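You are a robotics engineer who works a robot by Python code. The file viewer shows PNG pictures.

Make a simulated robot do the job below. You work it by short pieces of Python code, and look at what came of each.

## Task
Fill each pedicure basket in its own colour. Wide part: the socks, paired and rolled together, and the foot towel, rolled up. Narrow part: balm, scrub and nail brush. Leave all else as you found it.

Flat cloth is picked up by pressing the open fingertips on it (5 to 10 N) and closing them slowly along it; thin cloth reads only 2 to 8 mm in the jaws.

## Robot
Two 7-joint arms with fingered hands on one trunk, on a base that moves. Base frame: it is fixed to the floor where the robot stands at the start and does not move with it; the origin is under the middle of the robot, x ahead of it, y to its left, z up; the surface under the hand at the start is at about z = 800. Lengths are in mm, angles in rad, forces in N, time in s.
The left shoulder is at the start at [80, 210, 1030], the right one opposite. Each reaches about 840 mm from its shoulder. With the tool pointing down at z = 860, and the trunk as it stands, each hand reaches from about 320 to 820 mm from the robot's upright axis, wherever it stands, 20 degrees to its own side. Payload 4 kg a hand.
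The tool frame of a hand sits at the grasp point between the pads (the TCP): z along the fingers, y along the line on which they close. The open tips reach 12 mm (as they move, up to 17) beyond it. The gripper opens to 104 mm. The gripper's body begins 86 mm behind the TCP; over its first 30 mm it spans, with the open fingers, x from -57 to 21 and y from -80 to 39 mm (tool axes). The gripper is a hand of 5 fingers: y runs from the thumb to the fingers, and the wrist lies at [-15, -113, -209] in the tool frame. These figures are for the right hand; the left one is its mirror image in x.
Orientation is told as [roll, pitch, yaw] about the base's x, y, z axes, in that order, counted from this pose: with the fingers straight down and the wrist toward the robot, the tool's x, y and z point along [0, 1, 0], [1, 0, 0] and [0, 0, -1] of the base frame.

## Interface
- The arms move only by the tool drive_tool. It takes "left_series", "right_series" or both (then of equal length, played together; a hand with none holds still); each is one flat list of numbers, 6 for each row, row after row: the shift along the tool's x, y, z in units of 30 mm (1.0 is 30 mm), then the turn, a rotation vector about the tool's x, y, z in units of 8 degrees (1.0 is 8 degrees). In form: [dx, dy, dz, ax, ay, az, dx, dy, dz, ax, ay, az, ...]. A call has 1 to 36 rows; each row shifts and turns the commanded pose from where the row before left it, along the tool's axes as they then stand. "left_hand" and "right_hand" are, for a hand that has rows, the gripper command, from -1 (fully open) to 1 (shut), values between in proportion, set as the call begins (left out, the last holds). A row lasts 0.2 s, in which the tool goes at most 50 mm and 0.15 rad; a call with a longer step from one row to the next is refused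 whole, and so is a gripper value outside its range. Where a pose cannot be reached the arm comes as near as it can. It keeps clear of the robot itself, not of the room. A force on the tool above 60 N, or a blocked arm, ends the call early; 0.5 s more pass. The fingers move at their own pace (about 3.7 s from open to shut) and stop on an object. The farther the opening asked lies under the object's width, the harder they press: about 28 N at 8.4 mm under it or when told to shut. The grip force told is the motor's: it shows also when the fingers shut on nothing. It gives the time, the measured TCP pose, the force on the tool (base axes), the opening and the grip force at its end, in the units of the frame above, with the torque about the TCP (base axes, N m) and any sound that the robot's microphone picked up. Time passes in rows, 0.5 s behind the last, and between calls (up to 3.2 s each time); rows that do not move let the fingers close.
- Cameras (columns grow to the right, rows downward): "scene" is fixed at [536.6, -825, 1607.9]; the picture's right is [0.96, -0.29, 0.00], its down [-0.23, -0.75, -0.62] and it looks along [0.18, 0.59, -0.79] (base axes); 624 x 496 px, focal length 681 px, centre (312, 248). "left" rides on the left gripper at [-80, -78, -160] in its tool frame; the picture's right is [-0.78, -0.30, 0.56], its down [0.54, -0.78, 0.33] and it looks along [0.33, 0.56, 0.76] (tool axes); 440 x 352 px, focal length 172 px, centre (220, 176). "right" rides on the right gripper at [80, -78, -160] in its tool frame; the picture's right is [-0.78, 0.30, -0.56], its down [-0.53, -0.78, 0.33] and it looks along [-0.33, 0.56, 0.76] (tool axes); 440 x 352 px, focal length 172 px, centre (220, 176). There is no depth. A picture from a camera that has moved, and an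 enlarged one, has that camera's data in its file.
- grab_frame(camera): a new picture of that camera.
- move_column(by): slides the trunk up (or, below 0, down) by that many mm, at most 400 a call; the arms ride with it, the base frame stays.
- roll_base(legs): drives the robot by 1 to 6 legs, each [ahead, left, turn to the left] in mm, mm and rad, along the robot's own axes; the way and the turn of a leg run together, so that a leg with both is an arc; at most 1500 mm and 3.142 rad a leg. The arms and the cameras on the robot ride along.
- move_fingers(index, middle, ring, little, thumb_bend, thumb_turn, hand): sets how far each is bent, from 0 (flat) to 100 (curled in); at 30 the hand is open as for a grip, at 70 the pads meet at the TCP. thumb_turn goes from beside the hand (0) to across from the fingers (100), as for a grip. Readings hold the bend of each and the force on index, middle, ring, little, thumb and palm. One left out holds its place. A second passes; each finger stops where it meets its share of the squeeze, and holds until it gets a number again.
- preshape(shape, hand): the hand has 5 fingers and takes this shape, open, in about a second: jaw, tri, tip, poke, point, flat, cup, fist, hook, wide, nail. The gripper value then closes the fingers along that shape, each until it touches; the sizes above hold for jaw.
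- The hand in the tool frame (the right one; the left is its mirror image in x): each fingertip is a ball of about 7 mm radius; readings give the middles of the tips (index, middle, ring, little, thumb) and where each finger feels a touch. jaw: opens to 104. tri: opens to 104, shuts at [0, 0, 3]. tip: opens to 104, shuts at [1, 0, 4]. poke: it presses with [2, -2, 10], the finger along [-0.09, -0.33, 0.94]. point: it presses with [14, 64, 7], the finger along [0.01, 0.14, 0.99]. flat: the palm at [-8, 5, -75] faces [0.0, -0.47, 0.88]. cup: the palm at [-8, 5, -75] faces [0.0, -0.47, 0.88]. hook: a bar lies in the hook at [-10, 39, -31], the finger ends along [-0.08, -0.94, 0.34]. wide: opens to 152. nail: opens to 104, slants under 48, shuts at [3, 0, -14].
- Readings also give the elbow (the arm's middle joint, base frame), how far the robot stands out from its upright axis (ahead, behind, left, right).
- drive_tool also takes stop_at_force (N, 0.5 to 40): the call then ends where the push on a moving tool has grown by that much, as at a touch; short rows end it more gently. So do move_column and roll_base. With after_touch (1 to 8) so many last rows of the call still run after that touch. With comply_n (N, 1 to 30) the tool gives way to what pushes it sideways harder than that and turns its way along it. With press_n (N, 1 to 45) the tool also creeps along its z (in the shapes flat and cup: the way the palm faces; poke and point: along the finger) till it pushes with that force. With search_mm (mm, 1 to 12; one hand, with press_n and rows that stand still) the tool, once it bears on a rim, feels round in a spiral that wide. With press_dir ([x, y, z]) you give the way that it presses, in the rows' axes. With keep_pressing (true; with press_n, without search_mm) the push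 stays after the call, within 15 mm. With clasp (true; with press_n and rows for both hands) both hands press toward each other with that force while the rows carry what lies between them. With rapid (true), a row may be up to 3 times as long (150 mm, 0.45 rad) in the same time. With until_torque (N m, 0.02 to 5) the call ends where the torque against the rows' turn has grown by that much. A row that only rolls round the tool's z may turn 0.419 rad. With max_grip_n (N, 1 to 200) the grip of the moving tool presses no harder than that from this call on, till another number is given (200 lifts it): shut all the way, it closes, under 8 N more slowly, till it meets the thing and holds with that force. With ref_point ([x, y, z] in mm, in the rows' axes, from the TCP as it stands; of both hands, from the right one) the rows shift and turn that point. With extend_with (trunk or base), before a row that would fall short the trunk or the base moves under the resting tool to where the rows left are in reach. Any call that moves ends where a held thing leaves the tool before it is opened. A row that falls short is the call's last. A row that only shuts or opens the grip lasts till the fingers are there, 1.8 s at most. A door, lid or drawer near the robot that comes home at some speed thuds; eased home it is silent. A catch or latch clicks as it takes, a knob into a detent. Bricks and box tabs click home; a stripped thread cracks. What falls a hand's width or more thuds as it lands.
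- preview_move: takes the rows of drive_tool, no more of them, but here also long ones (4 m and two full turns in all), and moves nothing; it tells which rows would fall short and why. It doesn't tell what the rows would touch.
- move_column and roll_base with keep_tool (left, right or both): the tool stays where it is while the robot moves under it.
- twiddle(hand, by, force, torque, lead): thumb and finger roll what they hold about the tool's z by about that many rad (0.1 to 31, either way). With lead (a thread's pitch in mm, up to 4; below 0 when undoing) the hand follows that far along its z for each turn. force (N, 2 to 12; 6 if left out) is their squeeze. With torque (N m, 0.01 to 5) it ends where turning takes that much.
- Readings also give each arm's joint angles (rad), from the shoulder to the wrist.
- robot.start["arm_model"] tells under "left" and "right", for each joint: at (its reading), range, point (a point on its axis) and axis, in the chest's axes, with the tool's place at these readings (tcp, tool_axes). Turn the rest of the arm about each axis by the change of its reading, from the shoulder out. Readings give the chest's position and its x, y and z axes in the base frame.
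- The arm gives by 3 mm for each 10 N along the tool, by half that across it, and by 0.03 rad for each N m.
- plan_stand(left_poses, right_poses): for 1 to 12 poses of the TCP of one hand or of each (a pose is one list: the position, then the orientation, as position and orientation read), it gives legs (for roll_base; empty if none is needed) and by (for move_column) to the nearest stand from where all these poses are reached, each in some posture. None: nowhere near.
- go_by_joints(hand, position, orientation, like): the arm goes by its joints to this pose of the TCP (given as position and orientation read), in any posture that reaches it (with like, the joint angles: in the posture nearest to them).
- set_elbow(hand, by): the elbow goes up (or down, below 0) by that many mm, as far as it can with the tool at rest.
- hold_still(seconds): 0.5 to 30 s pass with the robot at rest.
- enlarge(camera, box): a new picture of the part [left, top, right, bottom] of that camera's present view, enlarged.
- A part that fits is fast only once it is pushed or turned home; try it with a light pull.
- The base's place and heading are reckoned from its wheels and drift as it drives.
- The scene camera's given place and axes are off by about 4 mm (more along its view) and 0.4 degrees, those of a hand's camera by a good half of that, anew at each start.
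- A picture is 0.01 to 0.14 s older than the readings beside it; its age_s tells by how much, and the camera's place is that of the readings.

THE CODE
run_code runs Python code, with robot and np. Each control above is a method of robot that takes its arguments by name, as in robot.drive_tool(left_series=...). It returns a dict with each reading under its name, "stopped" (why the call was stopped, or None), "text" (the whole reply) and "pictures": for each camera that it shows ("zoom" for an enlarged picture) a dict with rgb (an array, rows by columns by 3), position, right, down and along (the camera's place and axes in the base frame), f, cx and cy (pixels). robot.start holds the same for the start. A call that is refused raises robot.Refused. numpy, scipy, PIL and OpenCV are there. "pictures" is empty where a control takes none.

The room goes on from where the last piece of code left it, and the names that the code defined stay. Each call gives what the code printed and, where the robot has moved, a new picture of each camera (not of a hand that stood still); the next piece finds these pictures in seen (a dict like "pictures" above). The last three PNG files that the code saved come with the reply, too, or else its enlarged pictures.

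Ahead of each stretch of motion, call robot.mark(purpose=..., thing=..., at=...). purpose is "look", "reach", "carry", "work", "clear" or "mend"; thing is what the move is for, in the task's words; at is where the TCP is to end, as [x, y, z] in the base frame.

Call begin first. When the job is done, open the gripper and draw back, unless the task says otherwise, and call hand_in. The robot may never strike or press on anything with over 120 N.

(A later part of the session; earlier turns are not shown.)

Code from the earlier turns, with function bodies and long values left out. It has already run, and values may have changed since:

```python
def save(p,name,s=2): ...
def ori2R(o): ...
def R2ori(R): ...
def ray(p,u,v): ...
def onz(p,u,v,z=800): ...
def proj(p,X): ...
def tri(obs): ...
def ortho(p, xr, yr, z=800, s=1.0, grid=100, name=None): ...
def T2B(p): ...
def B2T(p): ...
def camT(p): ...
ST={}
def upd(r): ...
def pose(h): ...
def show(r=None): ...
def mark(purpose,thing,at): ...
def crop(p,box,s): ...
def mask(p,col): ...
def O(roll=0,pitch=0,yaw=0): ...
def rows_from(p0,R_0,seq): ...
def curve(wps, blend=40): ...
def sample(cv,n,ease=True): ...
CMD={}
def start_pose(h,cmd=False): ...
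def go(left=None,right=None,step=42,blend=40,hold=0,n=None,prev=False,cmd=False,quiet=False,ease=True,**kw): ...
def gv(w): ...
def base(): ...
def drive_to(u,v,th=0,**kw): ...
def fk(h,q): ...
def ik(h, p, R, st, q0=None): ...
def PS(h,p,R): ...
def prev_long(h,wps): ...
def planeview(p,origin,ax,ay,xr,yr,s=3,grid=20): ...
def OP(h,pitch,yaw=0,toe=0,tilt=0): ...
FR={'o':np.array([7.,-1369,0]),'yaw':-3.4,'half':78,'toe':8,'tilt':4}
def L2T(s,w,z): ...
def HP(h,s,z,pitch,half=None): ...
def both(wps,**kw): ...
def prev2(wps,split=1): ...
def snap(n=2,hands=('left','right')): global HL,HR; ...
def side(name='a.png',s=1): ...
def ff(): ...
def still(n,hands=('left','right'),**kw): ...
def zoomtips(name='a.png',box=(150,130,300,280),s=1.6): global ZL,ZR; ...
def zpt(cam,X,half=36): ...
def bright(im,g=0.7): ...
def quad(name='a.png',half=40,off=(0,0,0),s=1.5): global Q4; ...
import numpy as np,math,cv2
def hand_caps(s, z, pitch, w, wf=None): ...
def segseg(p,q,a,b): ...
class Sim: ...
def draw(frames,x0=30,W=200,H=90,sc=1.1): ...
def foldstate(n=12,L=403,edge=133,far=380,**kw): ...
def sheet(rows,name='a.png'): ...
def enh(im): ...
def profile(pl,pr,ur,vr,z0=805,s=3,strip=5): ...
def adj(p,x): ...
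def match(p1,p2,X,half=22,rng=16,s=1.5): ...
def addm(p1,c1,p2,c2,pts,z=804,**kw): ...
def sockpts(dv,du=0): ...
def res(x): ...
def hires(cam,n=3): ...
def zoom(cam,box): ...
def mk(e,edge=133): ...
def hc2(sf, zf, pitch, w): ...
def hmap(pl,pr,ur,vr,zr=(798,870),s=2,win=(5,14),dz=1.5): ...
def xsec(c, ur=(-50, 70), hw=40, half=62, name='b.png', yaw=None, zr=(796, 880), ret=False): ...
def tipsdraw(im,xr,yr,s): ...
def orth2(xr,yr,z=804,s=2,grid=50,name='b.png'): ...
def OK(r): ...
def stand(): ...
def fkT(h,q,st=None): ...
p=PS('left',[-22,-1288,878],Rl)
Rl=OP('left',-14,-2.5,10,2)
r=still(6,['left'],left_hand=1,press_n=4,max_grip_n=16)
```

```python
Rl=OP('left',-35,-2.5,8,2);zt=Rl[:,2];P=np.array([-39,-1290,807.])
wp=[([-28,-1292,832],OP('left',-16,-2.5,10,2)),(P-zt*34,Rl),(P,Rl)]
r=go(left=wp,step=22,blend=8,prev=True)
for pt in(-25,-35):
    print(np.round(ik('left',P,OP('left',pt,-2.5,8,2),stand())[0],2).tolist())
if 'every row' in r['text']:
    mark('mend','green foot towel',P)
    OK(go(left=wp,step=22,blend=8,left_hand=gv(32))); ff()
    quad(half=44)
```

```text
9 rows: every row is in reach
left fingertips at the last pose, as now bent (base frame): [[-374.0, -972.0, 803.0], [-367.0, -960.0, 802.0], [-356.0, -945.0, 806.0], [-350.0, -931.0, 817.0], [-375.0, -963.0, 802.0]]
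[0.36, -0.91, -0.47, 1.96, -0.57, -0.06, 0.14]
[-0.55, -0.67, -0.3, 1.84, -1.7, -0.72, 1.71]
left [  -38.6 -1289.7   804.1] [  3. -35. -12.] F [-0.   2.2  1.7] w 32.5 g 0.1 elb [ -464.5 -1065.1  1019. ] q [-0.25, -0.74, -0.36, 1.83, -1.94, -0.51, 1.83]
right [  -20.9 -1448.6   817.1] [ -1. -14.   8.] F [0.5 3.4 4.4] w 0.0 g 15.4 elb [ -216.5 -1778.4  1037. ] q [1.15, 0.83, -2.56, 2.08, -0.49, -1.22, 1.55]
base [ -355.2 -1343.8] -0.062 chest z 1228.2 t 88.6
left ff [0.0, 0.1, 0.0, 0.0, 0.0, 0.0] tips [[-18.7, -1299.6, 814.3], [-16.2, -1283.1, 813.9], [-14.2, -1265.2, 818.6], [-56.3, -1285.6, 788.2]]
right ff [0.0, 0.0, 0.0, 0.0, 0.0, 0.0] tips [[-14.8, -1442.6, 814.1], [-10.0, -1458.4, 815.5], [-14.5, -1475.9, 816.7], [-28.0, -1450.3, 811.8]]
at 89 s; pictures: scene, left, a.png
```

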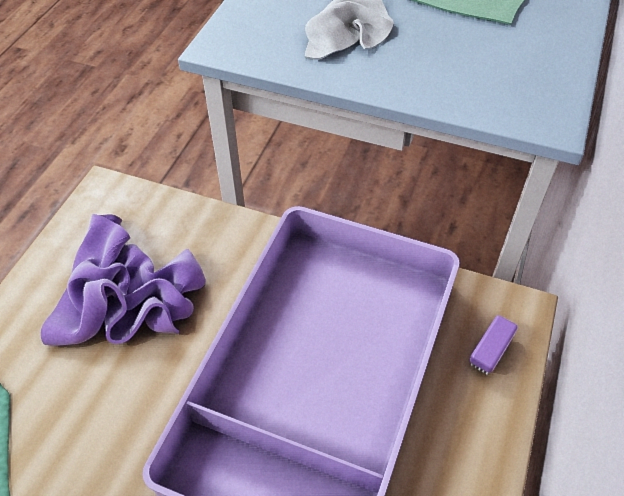

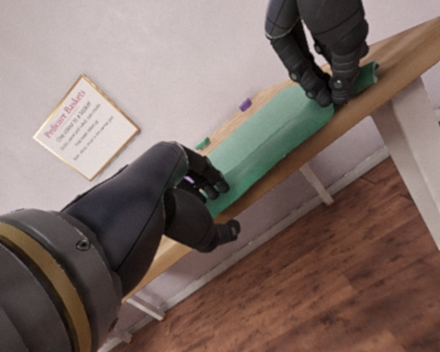

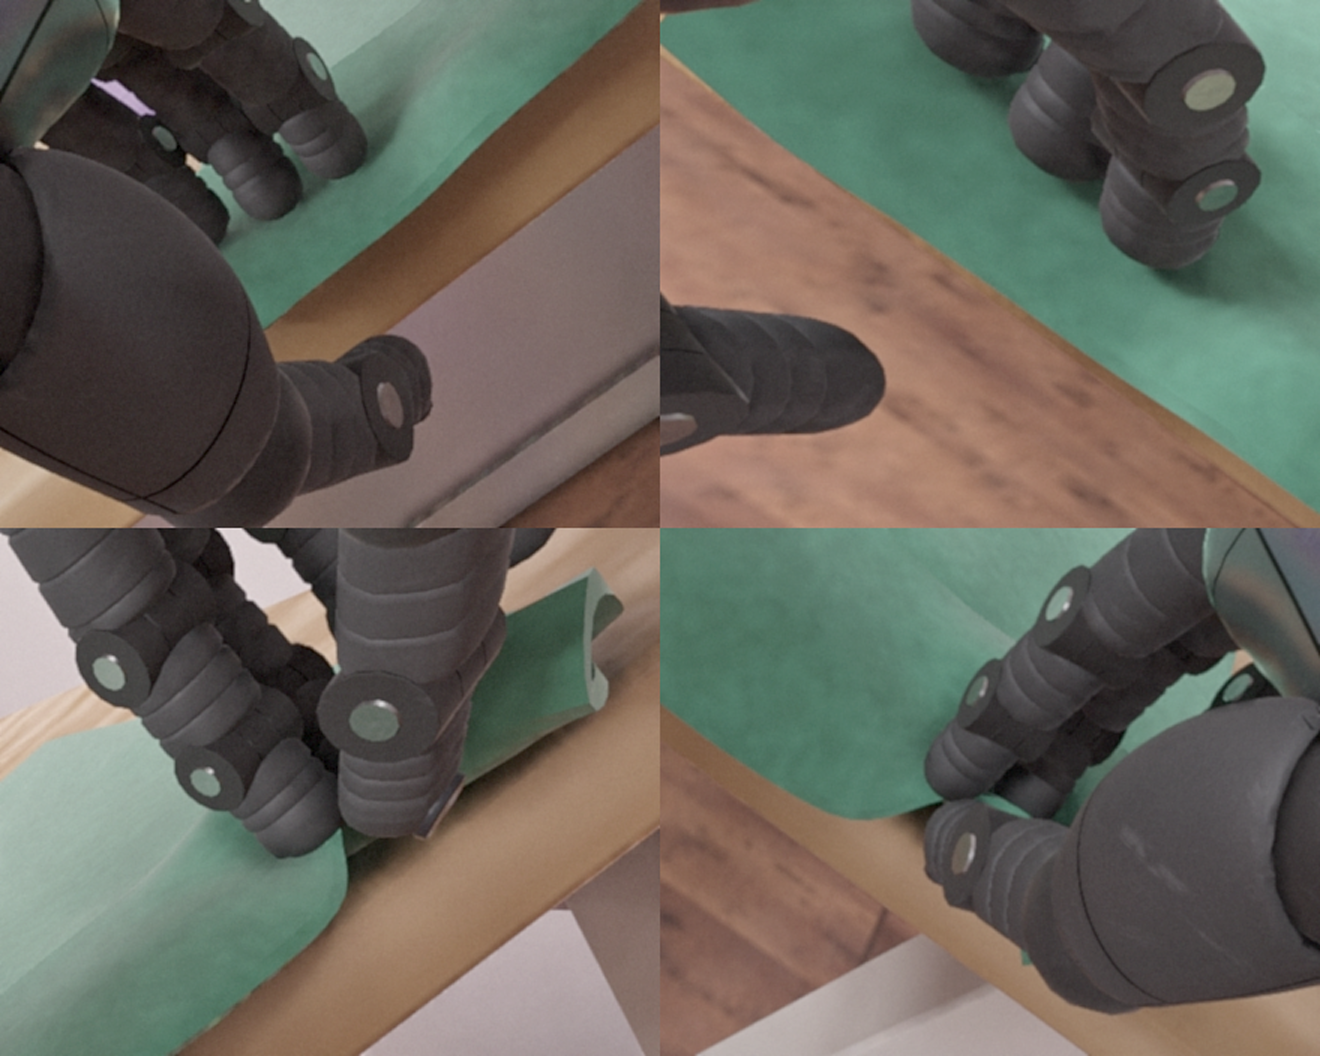

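```python
r=go(left=[([-39.5,-1290,809],Rl)],n=1,hold=6,left_hand=1,max_grip_n=16); ff()
quad(half=44)
```

```text
left [  -39.8 -1290.9   808.8] [  4. -35. -13.] F [ 0.2 -0.5  1.3] w 0.0 g 0.0 elb [ -468.7 -1069.5  1022. ] q [-0.23, -0.75, -0.38, 1.85, -1.96, -0.5, 1.81]
right [  -20.9 -1448.6   817.1] [ -1. -14.   8.] F [0.3 3.5 4.4] w 0.0 g 15.9 elb [ -216.5 -1778.4  1037. ] q [1.15, 0.83, -2.56, 2.08, -0.49, -1.22, 1.55]
base [ -355.2 -1343.8] -0.062 chest z 1228.1 t 90.4
left ff [0.1, 0.1, 0.0, 0.0, 0.0, 0.1] tips [[-37.1, -1297.6, 806.5], [-34.1, -1280.7, 808.0], [-34.2, -1262.5, 809.6], [-44.2, -1289.9, 802.2]]
right ff [0.0, 0.0, 0.1, 0.0, 0.1, 0.0] tips [[-14.8, -1442.6, 814.1], [-10.0, -1458.4, 815.5], [-14.5, -1475.9, 816.7], [-28.0, -1450.3, 811.8]]
at 92 s; pictures: scene, left, a.png
```

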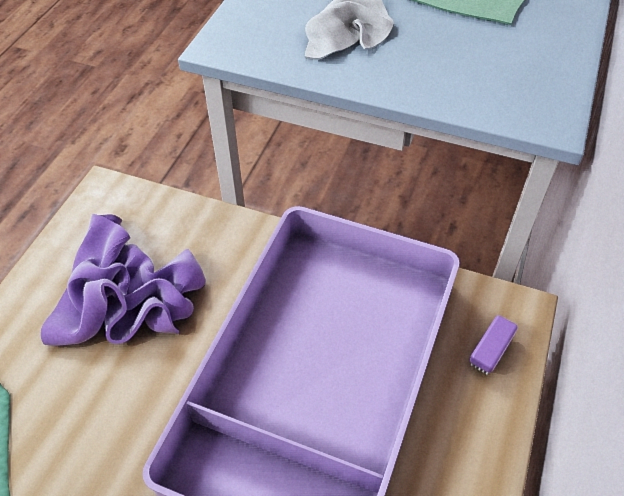

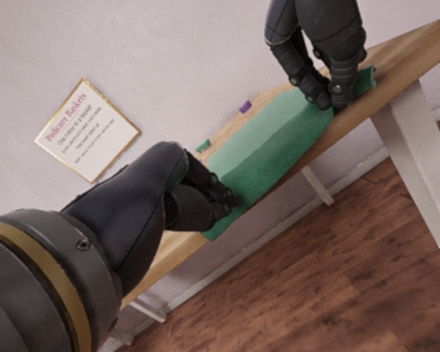

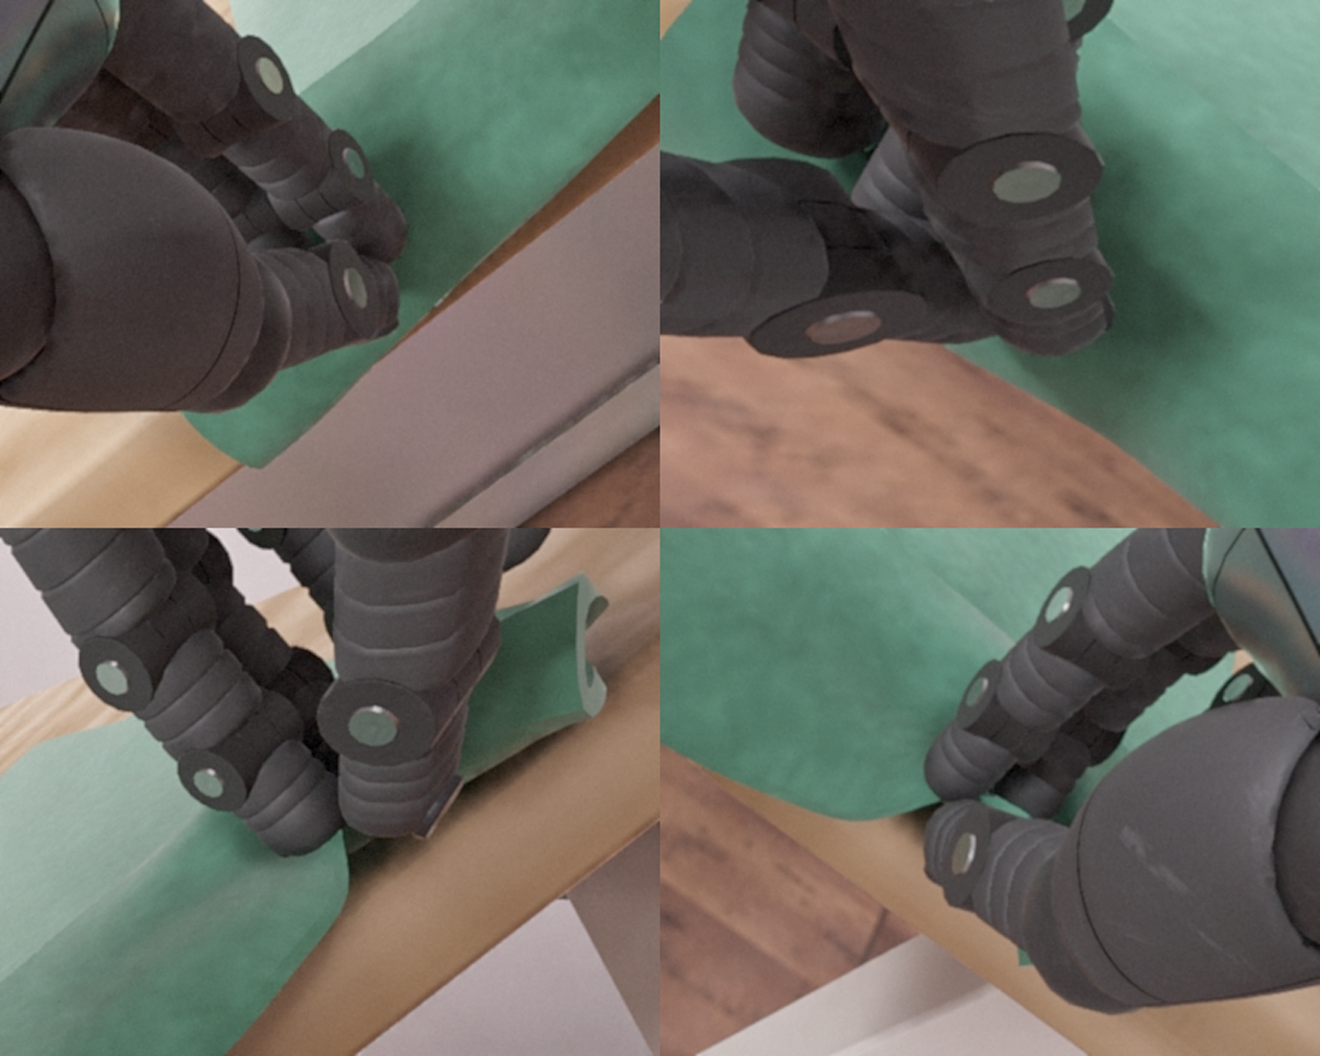

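```python
def thumb_at(h,R,T,w):
    return np.array(T,float)-R@np.array([0,-(w/2+8),3.])
mark('mend','green foot towel',thumb_at('left',Rl,[-50,-1288,774],64))
OK(go(left=[([-46,-1290,822],Rl)],n=3,hold=6,ease=False,left_hand=gv(64),quiet=True))
OK(go(left=[(thumb_at('left',Rl,[-66,-1288,778],64),Rl),(thumb_at('left',Rl,[-48,-1288,776],64),Rl)],n=4,blend=6)); ff()
quad(half=56)
```

```text
left [  -16.9 -1294.9   801.5] [  3. -34. -12.] F [ 0.2  0.4 -0.6] w 62.4 g 0.1 elb [ -456.1 -1081.3  1007. ] q [-0.19, -0.68, -0.37, 1.81, -1.89, -0.45, 1.76]
right [  -20.9 -1448.7   817. ] [ -1. -14.   8.] F [0.1 3.4 4.5] w 0.0 g 15.8 elb [ -216.5 -1778.4  1037. ] q [1.15, 0.83, -2.56, 2.08, -0.49, -1.22, 1.55]
base [ -355.2 -1343.8] -0.062 chest z 1228.1 t 95.5
left ff [0.0, 0.0, 0.1, 0.1, 0.1, 0.0] tips [[16.1, -1308.1, 819.9], [18.9, -1290.9, 820.7], [20.6, -1275.3, 824.2], [-47.5, -1286.9, 775.8]]
right ff [0.0, 0.0, 0.0, 0.0, 0.1, 0.0] tips [[-16.1, -1442.9, 814.8], [-9.9, -1458.5, 815.3], [-14.4, -1476.0, 816.6], [-27.9, -1450.4, 811.7]]
at 96 s; pictures: scene, left, a.png
```

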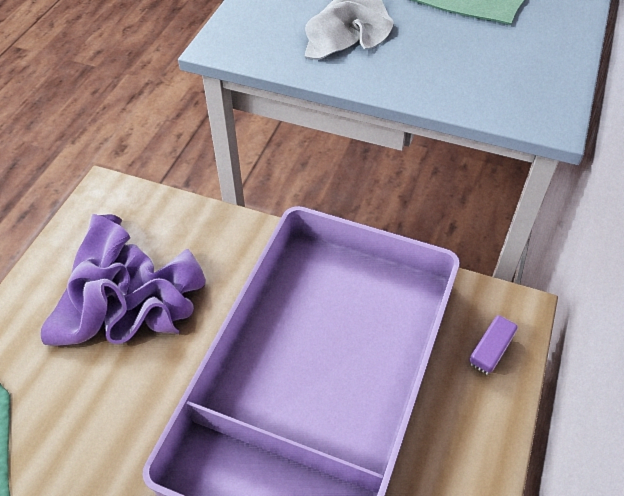

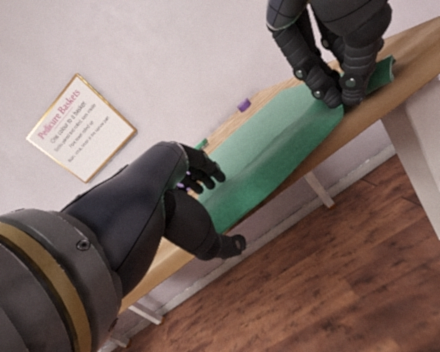

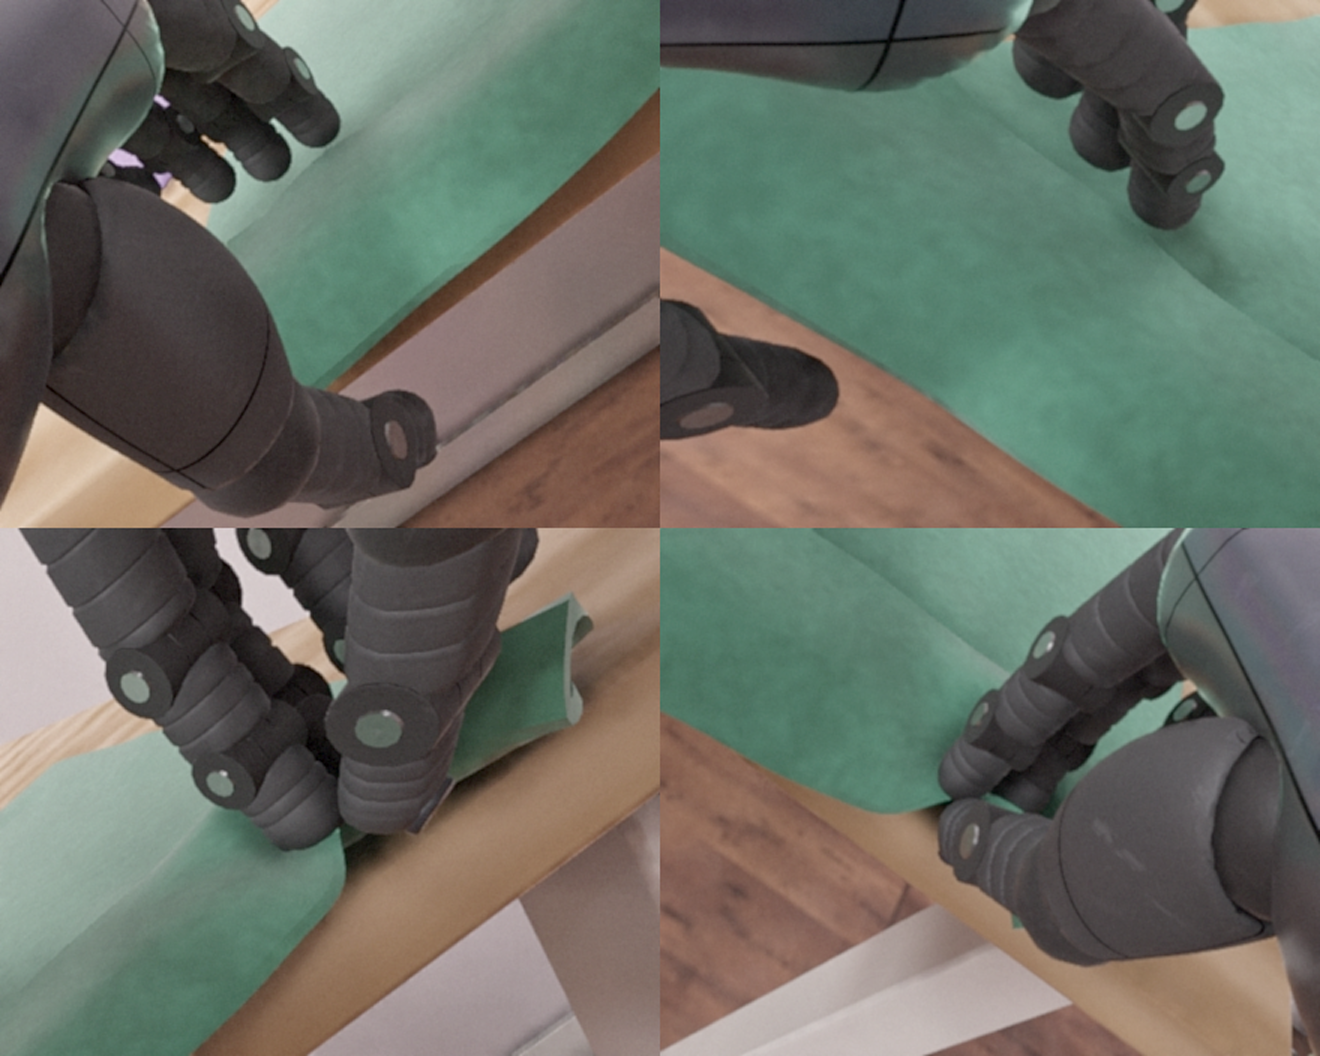

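```python
def lineX(p1,a1,b1,p2,a2,b2,v):
    A=[];b=[]
    for p,a,c in((p1,a1,b1),(p2,a2,b2)):
        o,d1=ray(p,*a);_,d2=ray(p,*c);n=np.cross(d1,d2);A.append(n);b.append(n@o)
    A.append([0,1,0]);b.append(v);return np.linalg.solve(np.array(A),np.array(b))
for v in(-1288,-1310): print(lineX(Q4[0][0],(330/1.5,388/1.5),(470/1.5,275/1.5),Q4[0][1],(20/1.5,262/1.5),(290/1.5,405/1.5),v))
print(onz(Q4[0][0],330/1.5,388/1.5,795),onz(Q4[0][1],20/1.5,262/1.5,795),onz(Q4[0][1],290/1.5,405/1.5,795))
```

```text
[  -47.7 -1288.    793. ]
[  -41.4 -1310.    789.4]
[  -51.  -1286.2   795. ] [  -51.8 -1273.2   795. ] [  -44.5 -1315.3   795. ]
at 96 s; pictures: none, as the robot has not moved
```

```python
def goseq(left=None,right=None,hold=0,quiet=False,**kw):
    W={h:w for h,w in(('left',left),('right',right)) if w is not None}
    r=upd(robot.drive_tool(**{h+'_series':rows_from(*pose(h),w)+[0.]*6*hold for h,w in W.items()},**kw))
    if not quiet or r['stopped']: show(r)
    return r
Ts=[(-43,777),(-40,785),(-41,796),(-43,804)]+[(-43,806)]*8
seq=[(thumb_at('left',Rl,[u,-1288,z],max(0,63-5.6*(k+1))),Rl) for k,(u,z) in enumerate(Ts)]
mark('mend','green foot towel',seq[-1][0])
r=goseq(left=seq,hold=3,left_hand=1,max_grip_n=16); ff()
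quad(half=44)
```

```text
left [  -39.4 -1290.    813.7] [  4. -35. -12.] F [-0.9 -0.9  2.7] w 0.0 g 16.4 elb [ -470.1 -1069.3  1023. ] q [-0.22, -0.76, -0.38, 1.87, -1.94, -0.5, 1.78]
right [  -21.  -1448.6   817.1] [ -1. -14.   8.] F [0.1 3.9 4.4] w 0.0 g 16.1 elb [ -216.5 -1778.4  1037. ] q [1.15, 0.83, -2.56, 2.08, -0.49, -1.22, 1.54]
base [ -355.2 -1343.8] -0.062 chest z 1227.8 t 98.6
left ff [0.1, 0.0, 0.1, 0.0, 0.0, 0.1] tips [[-32.9, -1297.7, 813.1], [-30.8, -1279.2, 812.9], [-35.3, -1262.9, 814.6], [-47.1, -1289.5, 804.3]]
right ff [0.0, 0.0, 0.0, 0.0, 0.0, 0.0] tips [[-16.3, -1442.8, 814.9], [-10.0, -1458.4, 815.5], [-14.5, -1475.8, 816.7], [-28.1, -1450.2, 811.8]]
at 99 s; pictures: scene, left, a.png
```

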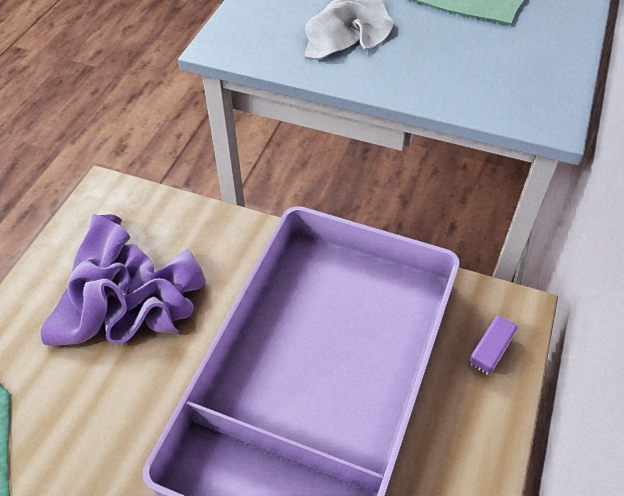

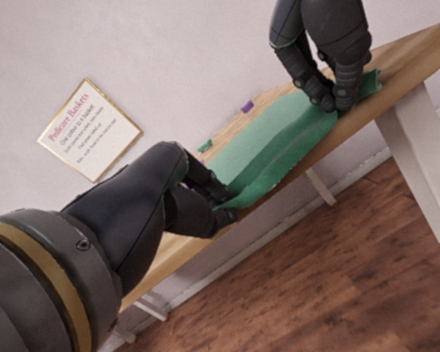

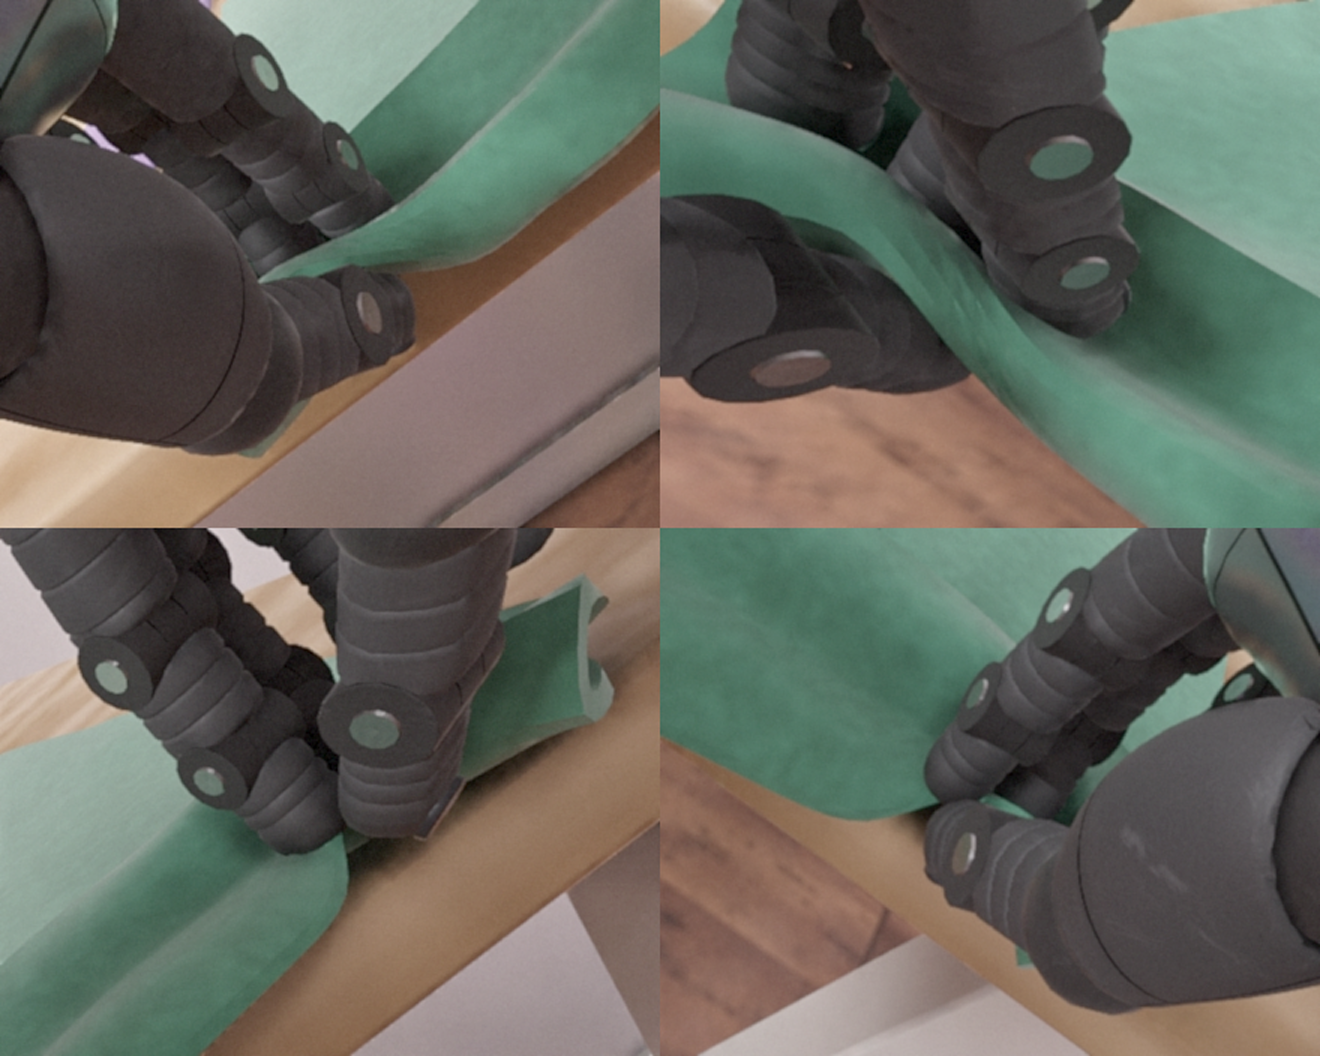

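```python
FR.update(o=np.array([0.,-1370,0]),yaw=-2.0,half=80,toe=10,tilt=2)
mark('work','green foot towel',HP('right',16,866,5)[0])
L=[HP('left',-22,848,-18),HP('left',14,866,5)];Rr=[HP('right',-12,846,-8),HP('right',16,866,5)]
r=go(left=L,right=Rr,step=25,blend=20,prev=True)
r=go(left=L,right=Rr,step=25,blend=20); ff()
zoomtips(box=(0,40,320,296),s=1.8)
```

```text
11 rows: every row is in reach
left fingertips at the last pose, as now bent (base frame): [[-333.0, -1006.0, 860.0], [-322.0, -994.0, 859.0], [-311.0, -980.0, 864.0], [-297.0, -971.0, 874.0], [-341.0, -990.0, 862.0]]
right fingertips at the last pose, as now bent (base frame): [[-424.0, -1122.0, 860.0], [-428.0, -1138.0, 859.0], [-443.0, -1150.0, 862.0], [-448.0, -1164.0, 874.0], [-438.0, -1121.0, 862.0]]
left [   17.3 -1290.2   864.7] [ -3.   5. -12.] F [-2.   1.5 -1.1] w 0.0 g 15.6 elb [ -301.8 -1125.9   931. ] q [-0.09, -0.08, -0.34, 2.11, -0.12, -1.48, 0.26]
right [   13.8 -1451.2   864.7] [3. 5. 8.] F [0.3 1.2 2.2] w 0.0 g 15.8 elb [ -174.1 -1771.7  1050. ] q [0.94, 0.91, -1.94, 2.1, 0.36, -1.33, 1.12]
base [ -355.2 -1343.8] -0.062 chest z 1228.1 t 101.7
left ff [0.1, 0.0, 0.0, 0.0, 0.0, 0.1] tips [[20.5, -1297.3, 859.9], [21.4, -1280.4, 858.6], [22.1, -1263.3, 863.1], [5.6, -1290.2, 862.2]]
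right ff [0.1, 0.1, 0.0, 0.0, 0.1, 0.0] tips [[17.5, -1445.3, 861.1], [22.9, -1460.8, 858.8], [18.5, -1478.7, 862.0], [7.2, -1452.9, 863.8]]
at 102 s; pictures: scene, right, left, a.png
```

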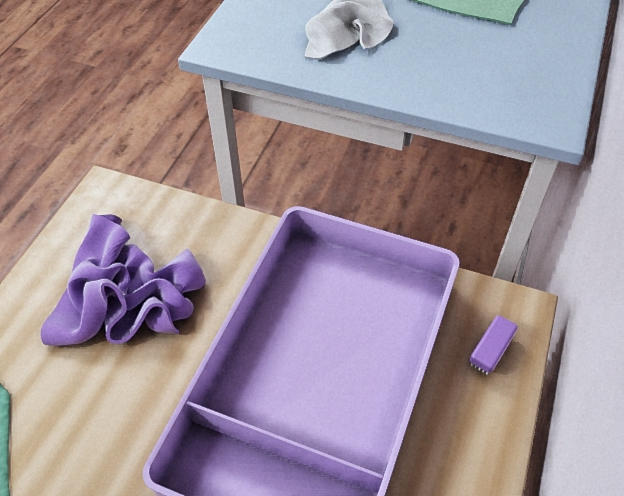

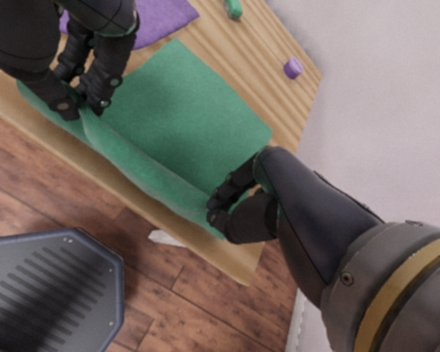

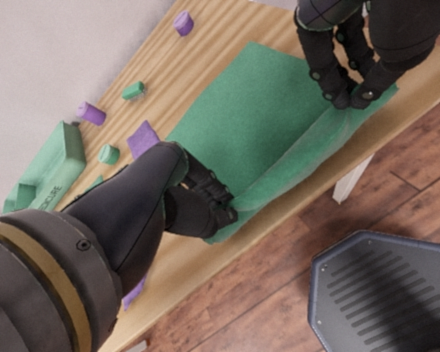

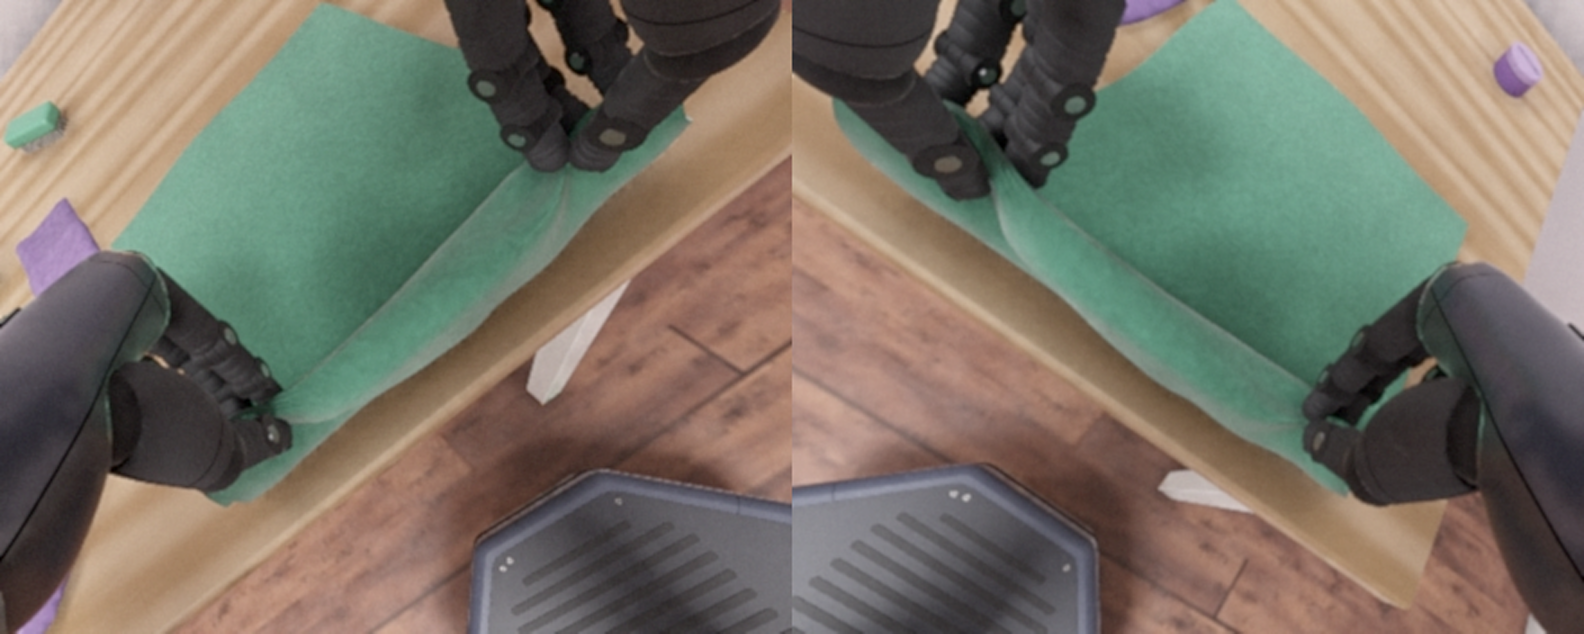

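```python
mark('work','green foot towel',HP('right',42,860,35)[0])
r=both([(42,860,35)],step=28)
zoomtips(box=(0,40,320,296),s=1.8)
snap(3); orth2((-40,320),(-1540,-1210),z=805,s=1.6,grid=50)
```

```text
left [   45.4 -1291.7   859.9] [ -9.  34. -14.] F [-2.4 -0.8  0.1] w 0.0 g 16.4 elb [ -164.1 -1146.6   944. ] q [-0.07, 0.39, -0.24, 1.64, 0.23, -1.95, 0.3]
right [   39.2 -1450.8   859.1] [ 9. 34. 10.] F [1.  1.8 3.6] w 0.2 g 16.1 elb [ -108.4 -1737.7  1068. ] q [0.65, 1.01, -1.55, 1.62, 1.07, -1.49, 0.81]
base [ -355.2 -1343.8] -0.062 chest z 1228.4 t 104.5
at 105 s; pictures: scene, right, left, a.png, b.png
```

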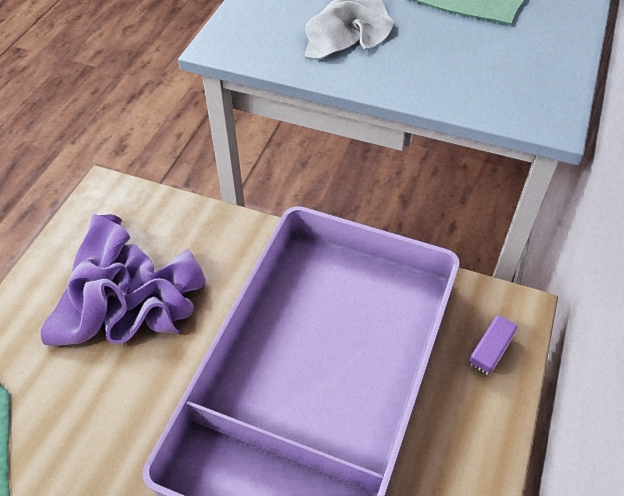

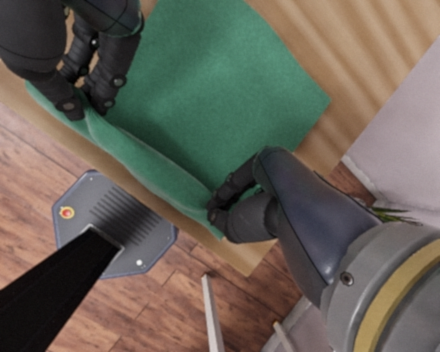

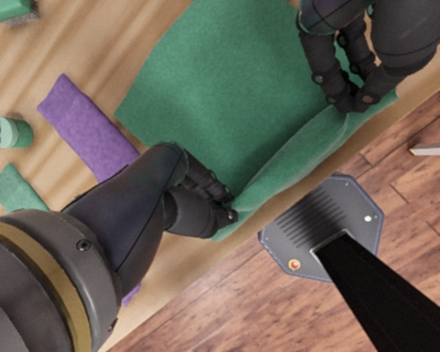

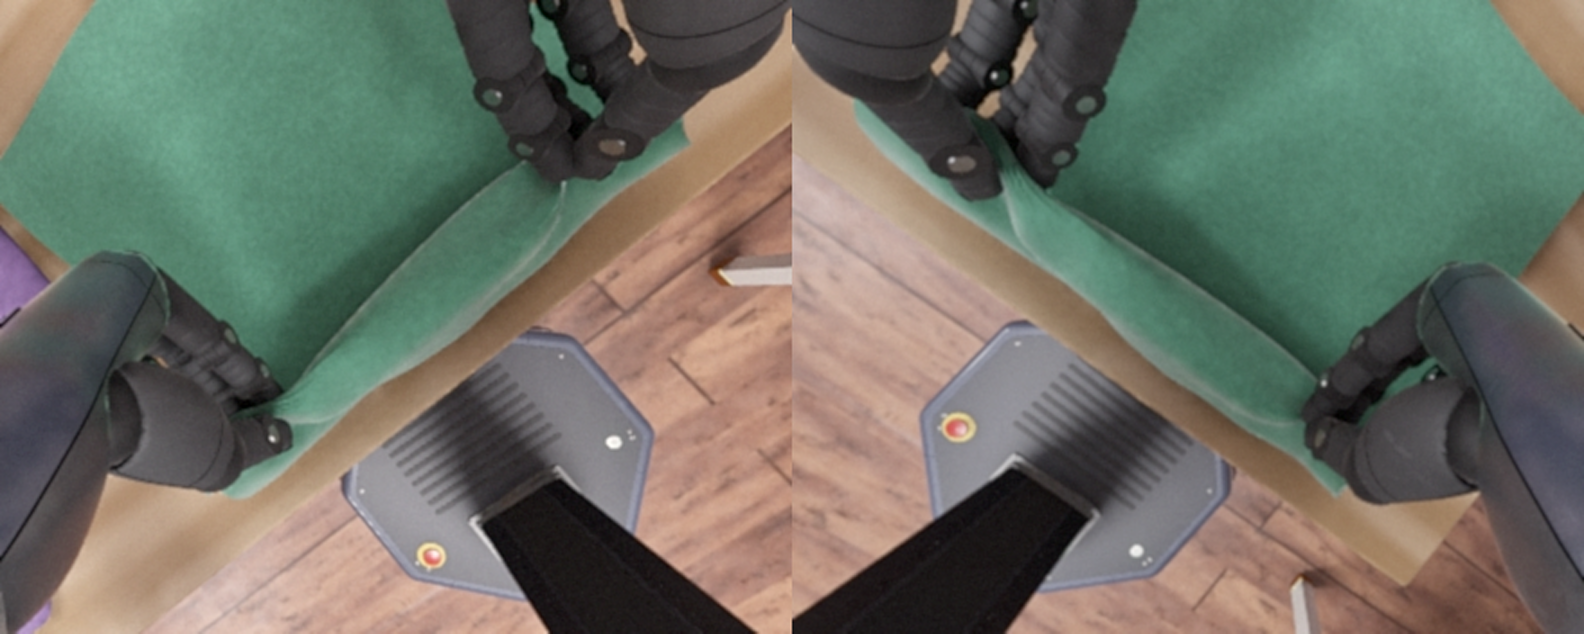

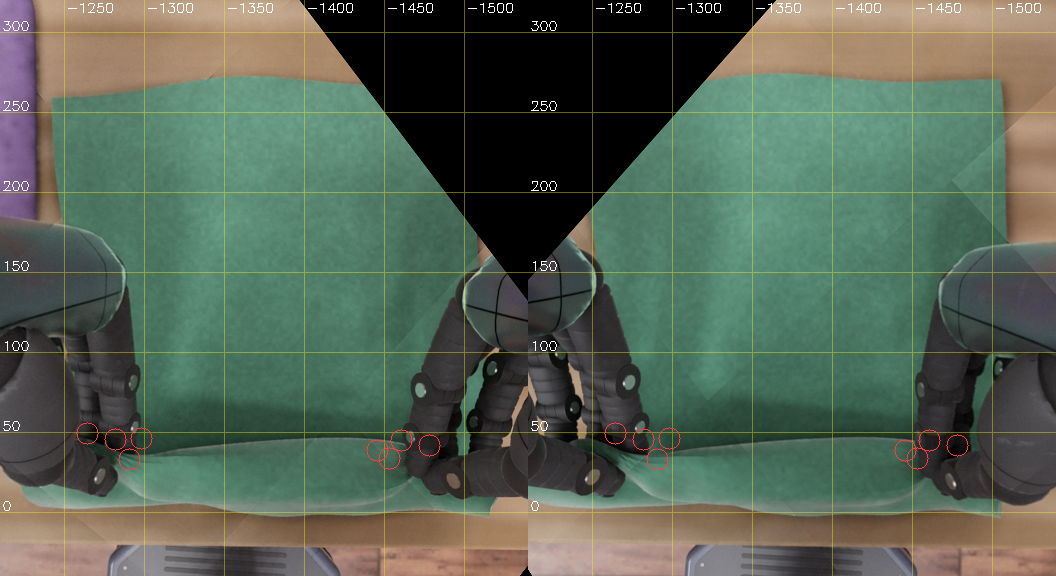

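```python
mark('work','green foot towel',HP('right',68,830,25)[0])
OK(both([(58,848,30),(68,831,25)],step=16,blend=8,quiet=True))
OK(both([(70,834,25)],n=1,hold=3,left_hand=gv(30),right_hand=gv(30),quiet=True))
r=both([(78,850,20),(55,868,5)],step=22,blend=10,left_hand=gv(50),right_hand=gv(50))
zoomtips(box=(0,40,320,296),s=1.8)
snap(3); orth2((-40,320),(-1540,-1210),z=812,s=1.6,grid=50)
xsec([45,-1370,815],ur=(-55,65),hw=45,name='c.png',zr=(796,856))
```

```text
left [   57.3 -1291.6   868.2] [ -3.   5. -12.] F [-0.9  0.2 -0.2] w 49.4 g 0.0 elb [ -259.9 -1132.    928. ] q [-0.07, 0.07, -0.33, 2.0, -0.08, -1.51, 0.26]
right [   52.1 -1452.5   868.4] [3. 5. 8.] F [-0.1  0.   1.2] w 49.3 g 0.1 elb [ -157.4 -1765.6  1054. ] q [0.87, 0.94, -1.81, 1.99, 0.45, -1.29, 1.04]
base [ -355.2 -1343.8] -0.062 chest z 1228.2 t 109.7
at 110 s; pictures: scene, right, left, a.png, b.png, c.png
```

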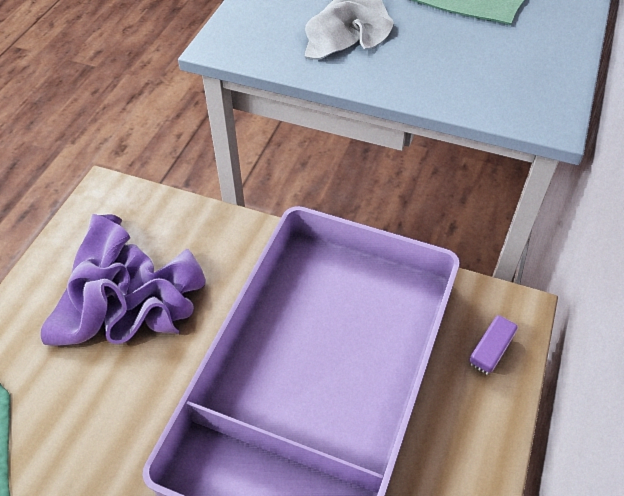

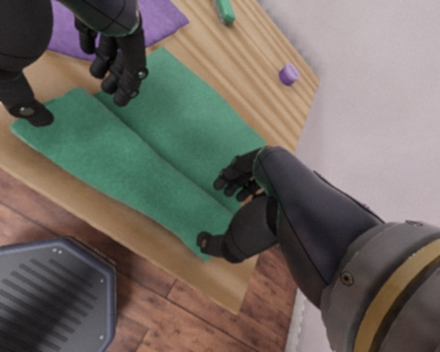

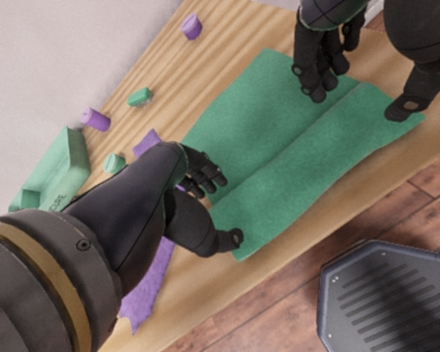

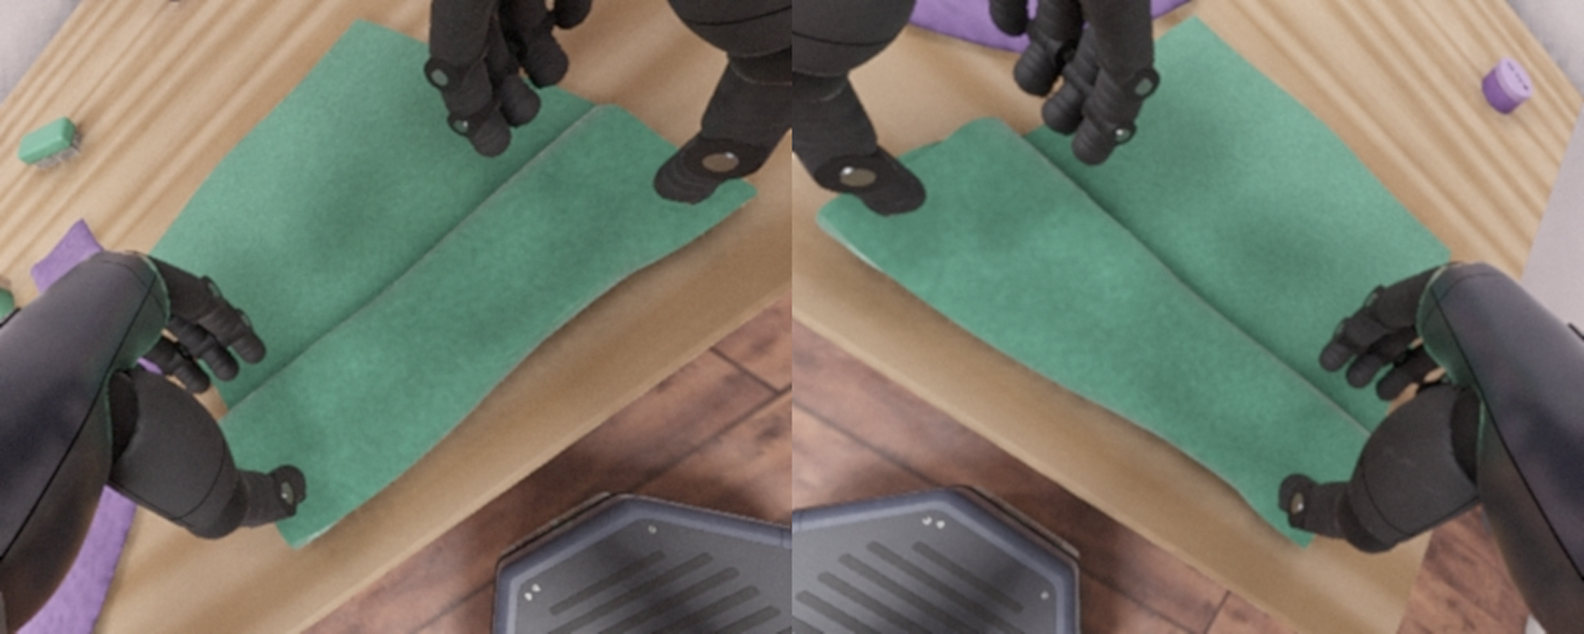

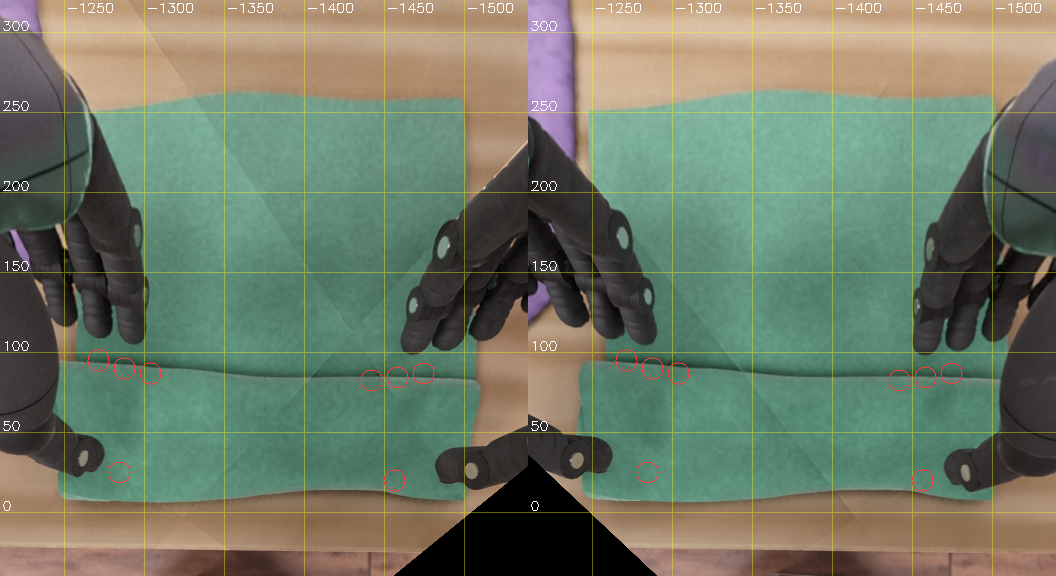

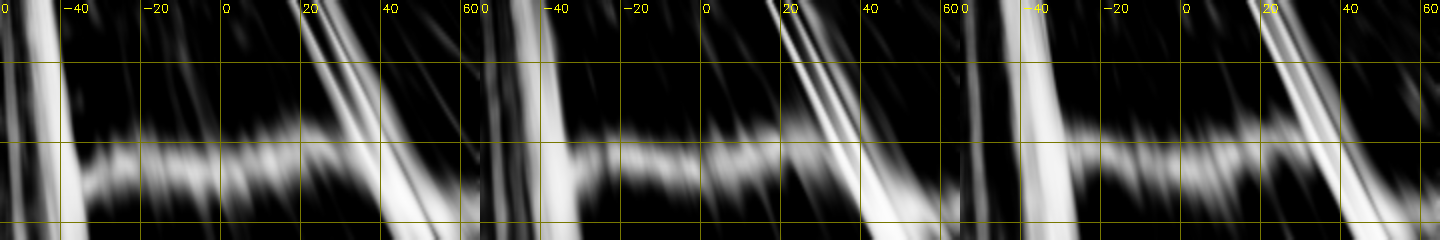

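```python
FR.update(o=np.array([0.,-1375,0]),yaw=0,half=80,toe=10,tilt=2)
mark('mend','green foot towel',HP('right',223,815,-3)[0])
OK(both([(205,862,0),(223,842,-3),(223,819,-3)],step=40,blend=20,left_hand=gv(34),right_hand=gv(34),quiet=True))
def press(hands=('left','right'),N=8,n=4):
    for k in range(3):
        r=upd(robot.drive_tool(**{h+'_series':[0.]*6*n for h in hands},press_n=N))
        if all(ST[h+'_wrist_force'][2]>N-2.5 for h in hands): break
        n=2
    return r
r=press(); show(r); ff()
```

```text
left [  223.3 -1296.5   815.1] [ -2.  -3. -10.] F [-2.8  0.1  8.4] w 34.2 g 0.1 elb [ -165.7 -1142.8   943. ] q [-0.04, 0.39, -0.28, 1.38, -0.01, -1.06, 0.23]
right [  223.6 -1454.1   815.4] [ 1. -3. 10.] F [ 0.4 -1.1  7.8] w 34.4 g 0.0 elb [  -96.5 -1715.1  1057. ] q [0.55, 0.96, -1.6, 1.32, 0.5, -0.85, 0.82]
base [ -355.2 -1343.8] -0.062 chest z 1228.2 t 113.5
left ff [0.0, 0.0, 0.0, 0.0, 0.1, 0.0] tips [[245.2, -1306.8, 812.9], [248.7, -1290.6, 811.1], [253.1, -1274.8, 816.1], [197.9, -1292.0, 810.6]]
right ff [0.1, 0.0, 0.0, 0.1, 0.0, 0.0] tips [[246.7, -1444.1, 812.9], [248.8, -1460.7, 812.5], [252.3, -1476.2, 816.4], [199.1, -1458.7, 811.3]]
at 113 s; pictures: scene, right, left
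```

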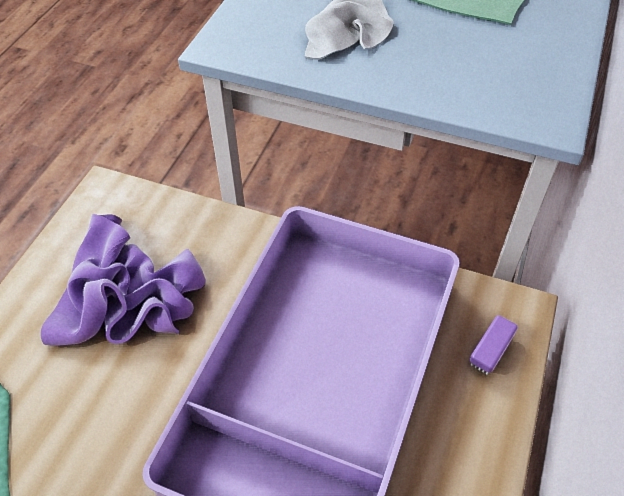

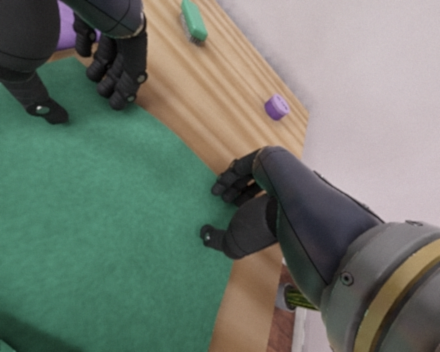

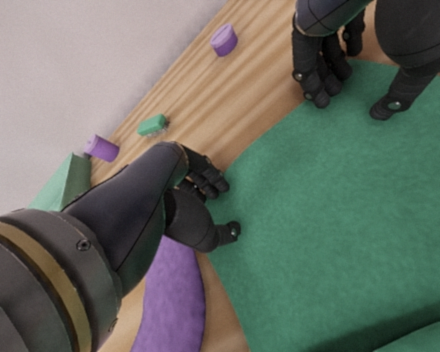

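```python
r=still(7,left_hand=1,right_hand=1,press_n=9,max_grip_n=16); ff()
zoomtips(box=(0,40,320,296),s=1.8)
```

```text
left [  223.5 -1298.3   815.2] [ -2.  -3. -10.] F [-0.7 -1.6  8.2] w 0.0 g 16.2 elb [ -166.5 -1143.4   943. ] q [-0.04, 0.39, -0.28, 1.38, -0.01, -1.06, 0.23]
right [  223.8 -1453.6   815.5] [ 1. -3. 10.] F [-0.3  1.9 10. ] w 0.0 g 15.8 elb [  -97.1 -1714.3  1056. ] q [0.55, 0.96, -1.6, 1.32, 0.5, -0.85, 0.82]
base [ -355.2 -1343.8] -0.062 chest z 1228.2 t 116.8
left ff [0.0, 0.0, 0.0, 0.0, 0.1, 0.0] tips [[224.4, -1302.6, 812.4], [225.6, -1286.6, 811.3], [228.4, -1272.3, 813.2], [209.9, -1294.6, 812.8]]
right ff [0.1, 0.0, 0.0, 0.0, 0.0, 0.0] tips [[223.8, -1447.2, 811.8], [225.3, -1464.6, 811.1], [228.7, -1480.3, 814.6], [209.9, -1456.3, 812.4]]
at 117 s; pictures: scene, right, left, a.png
```

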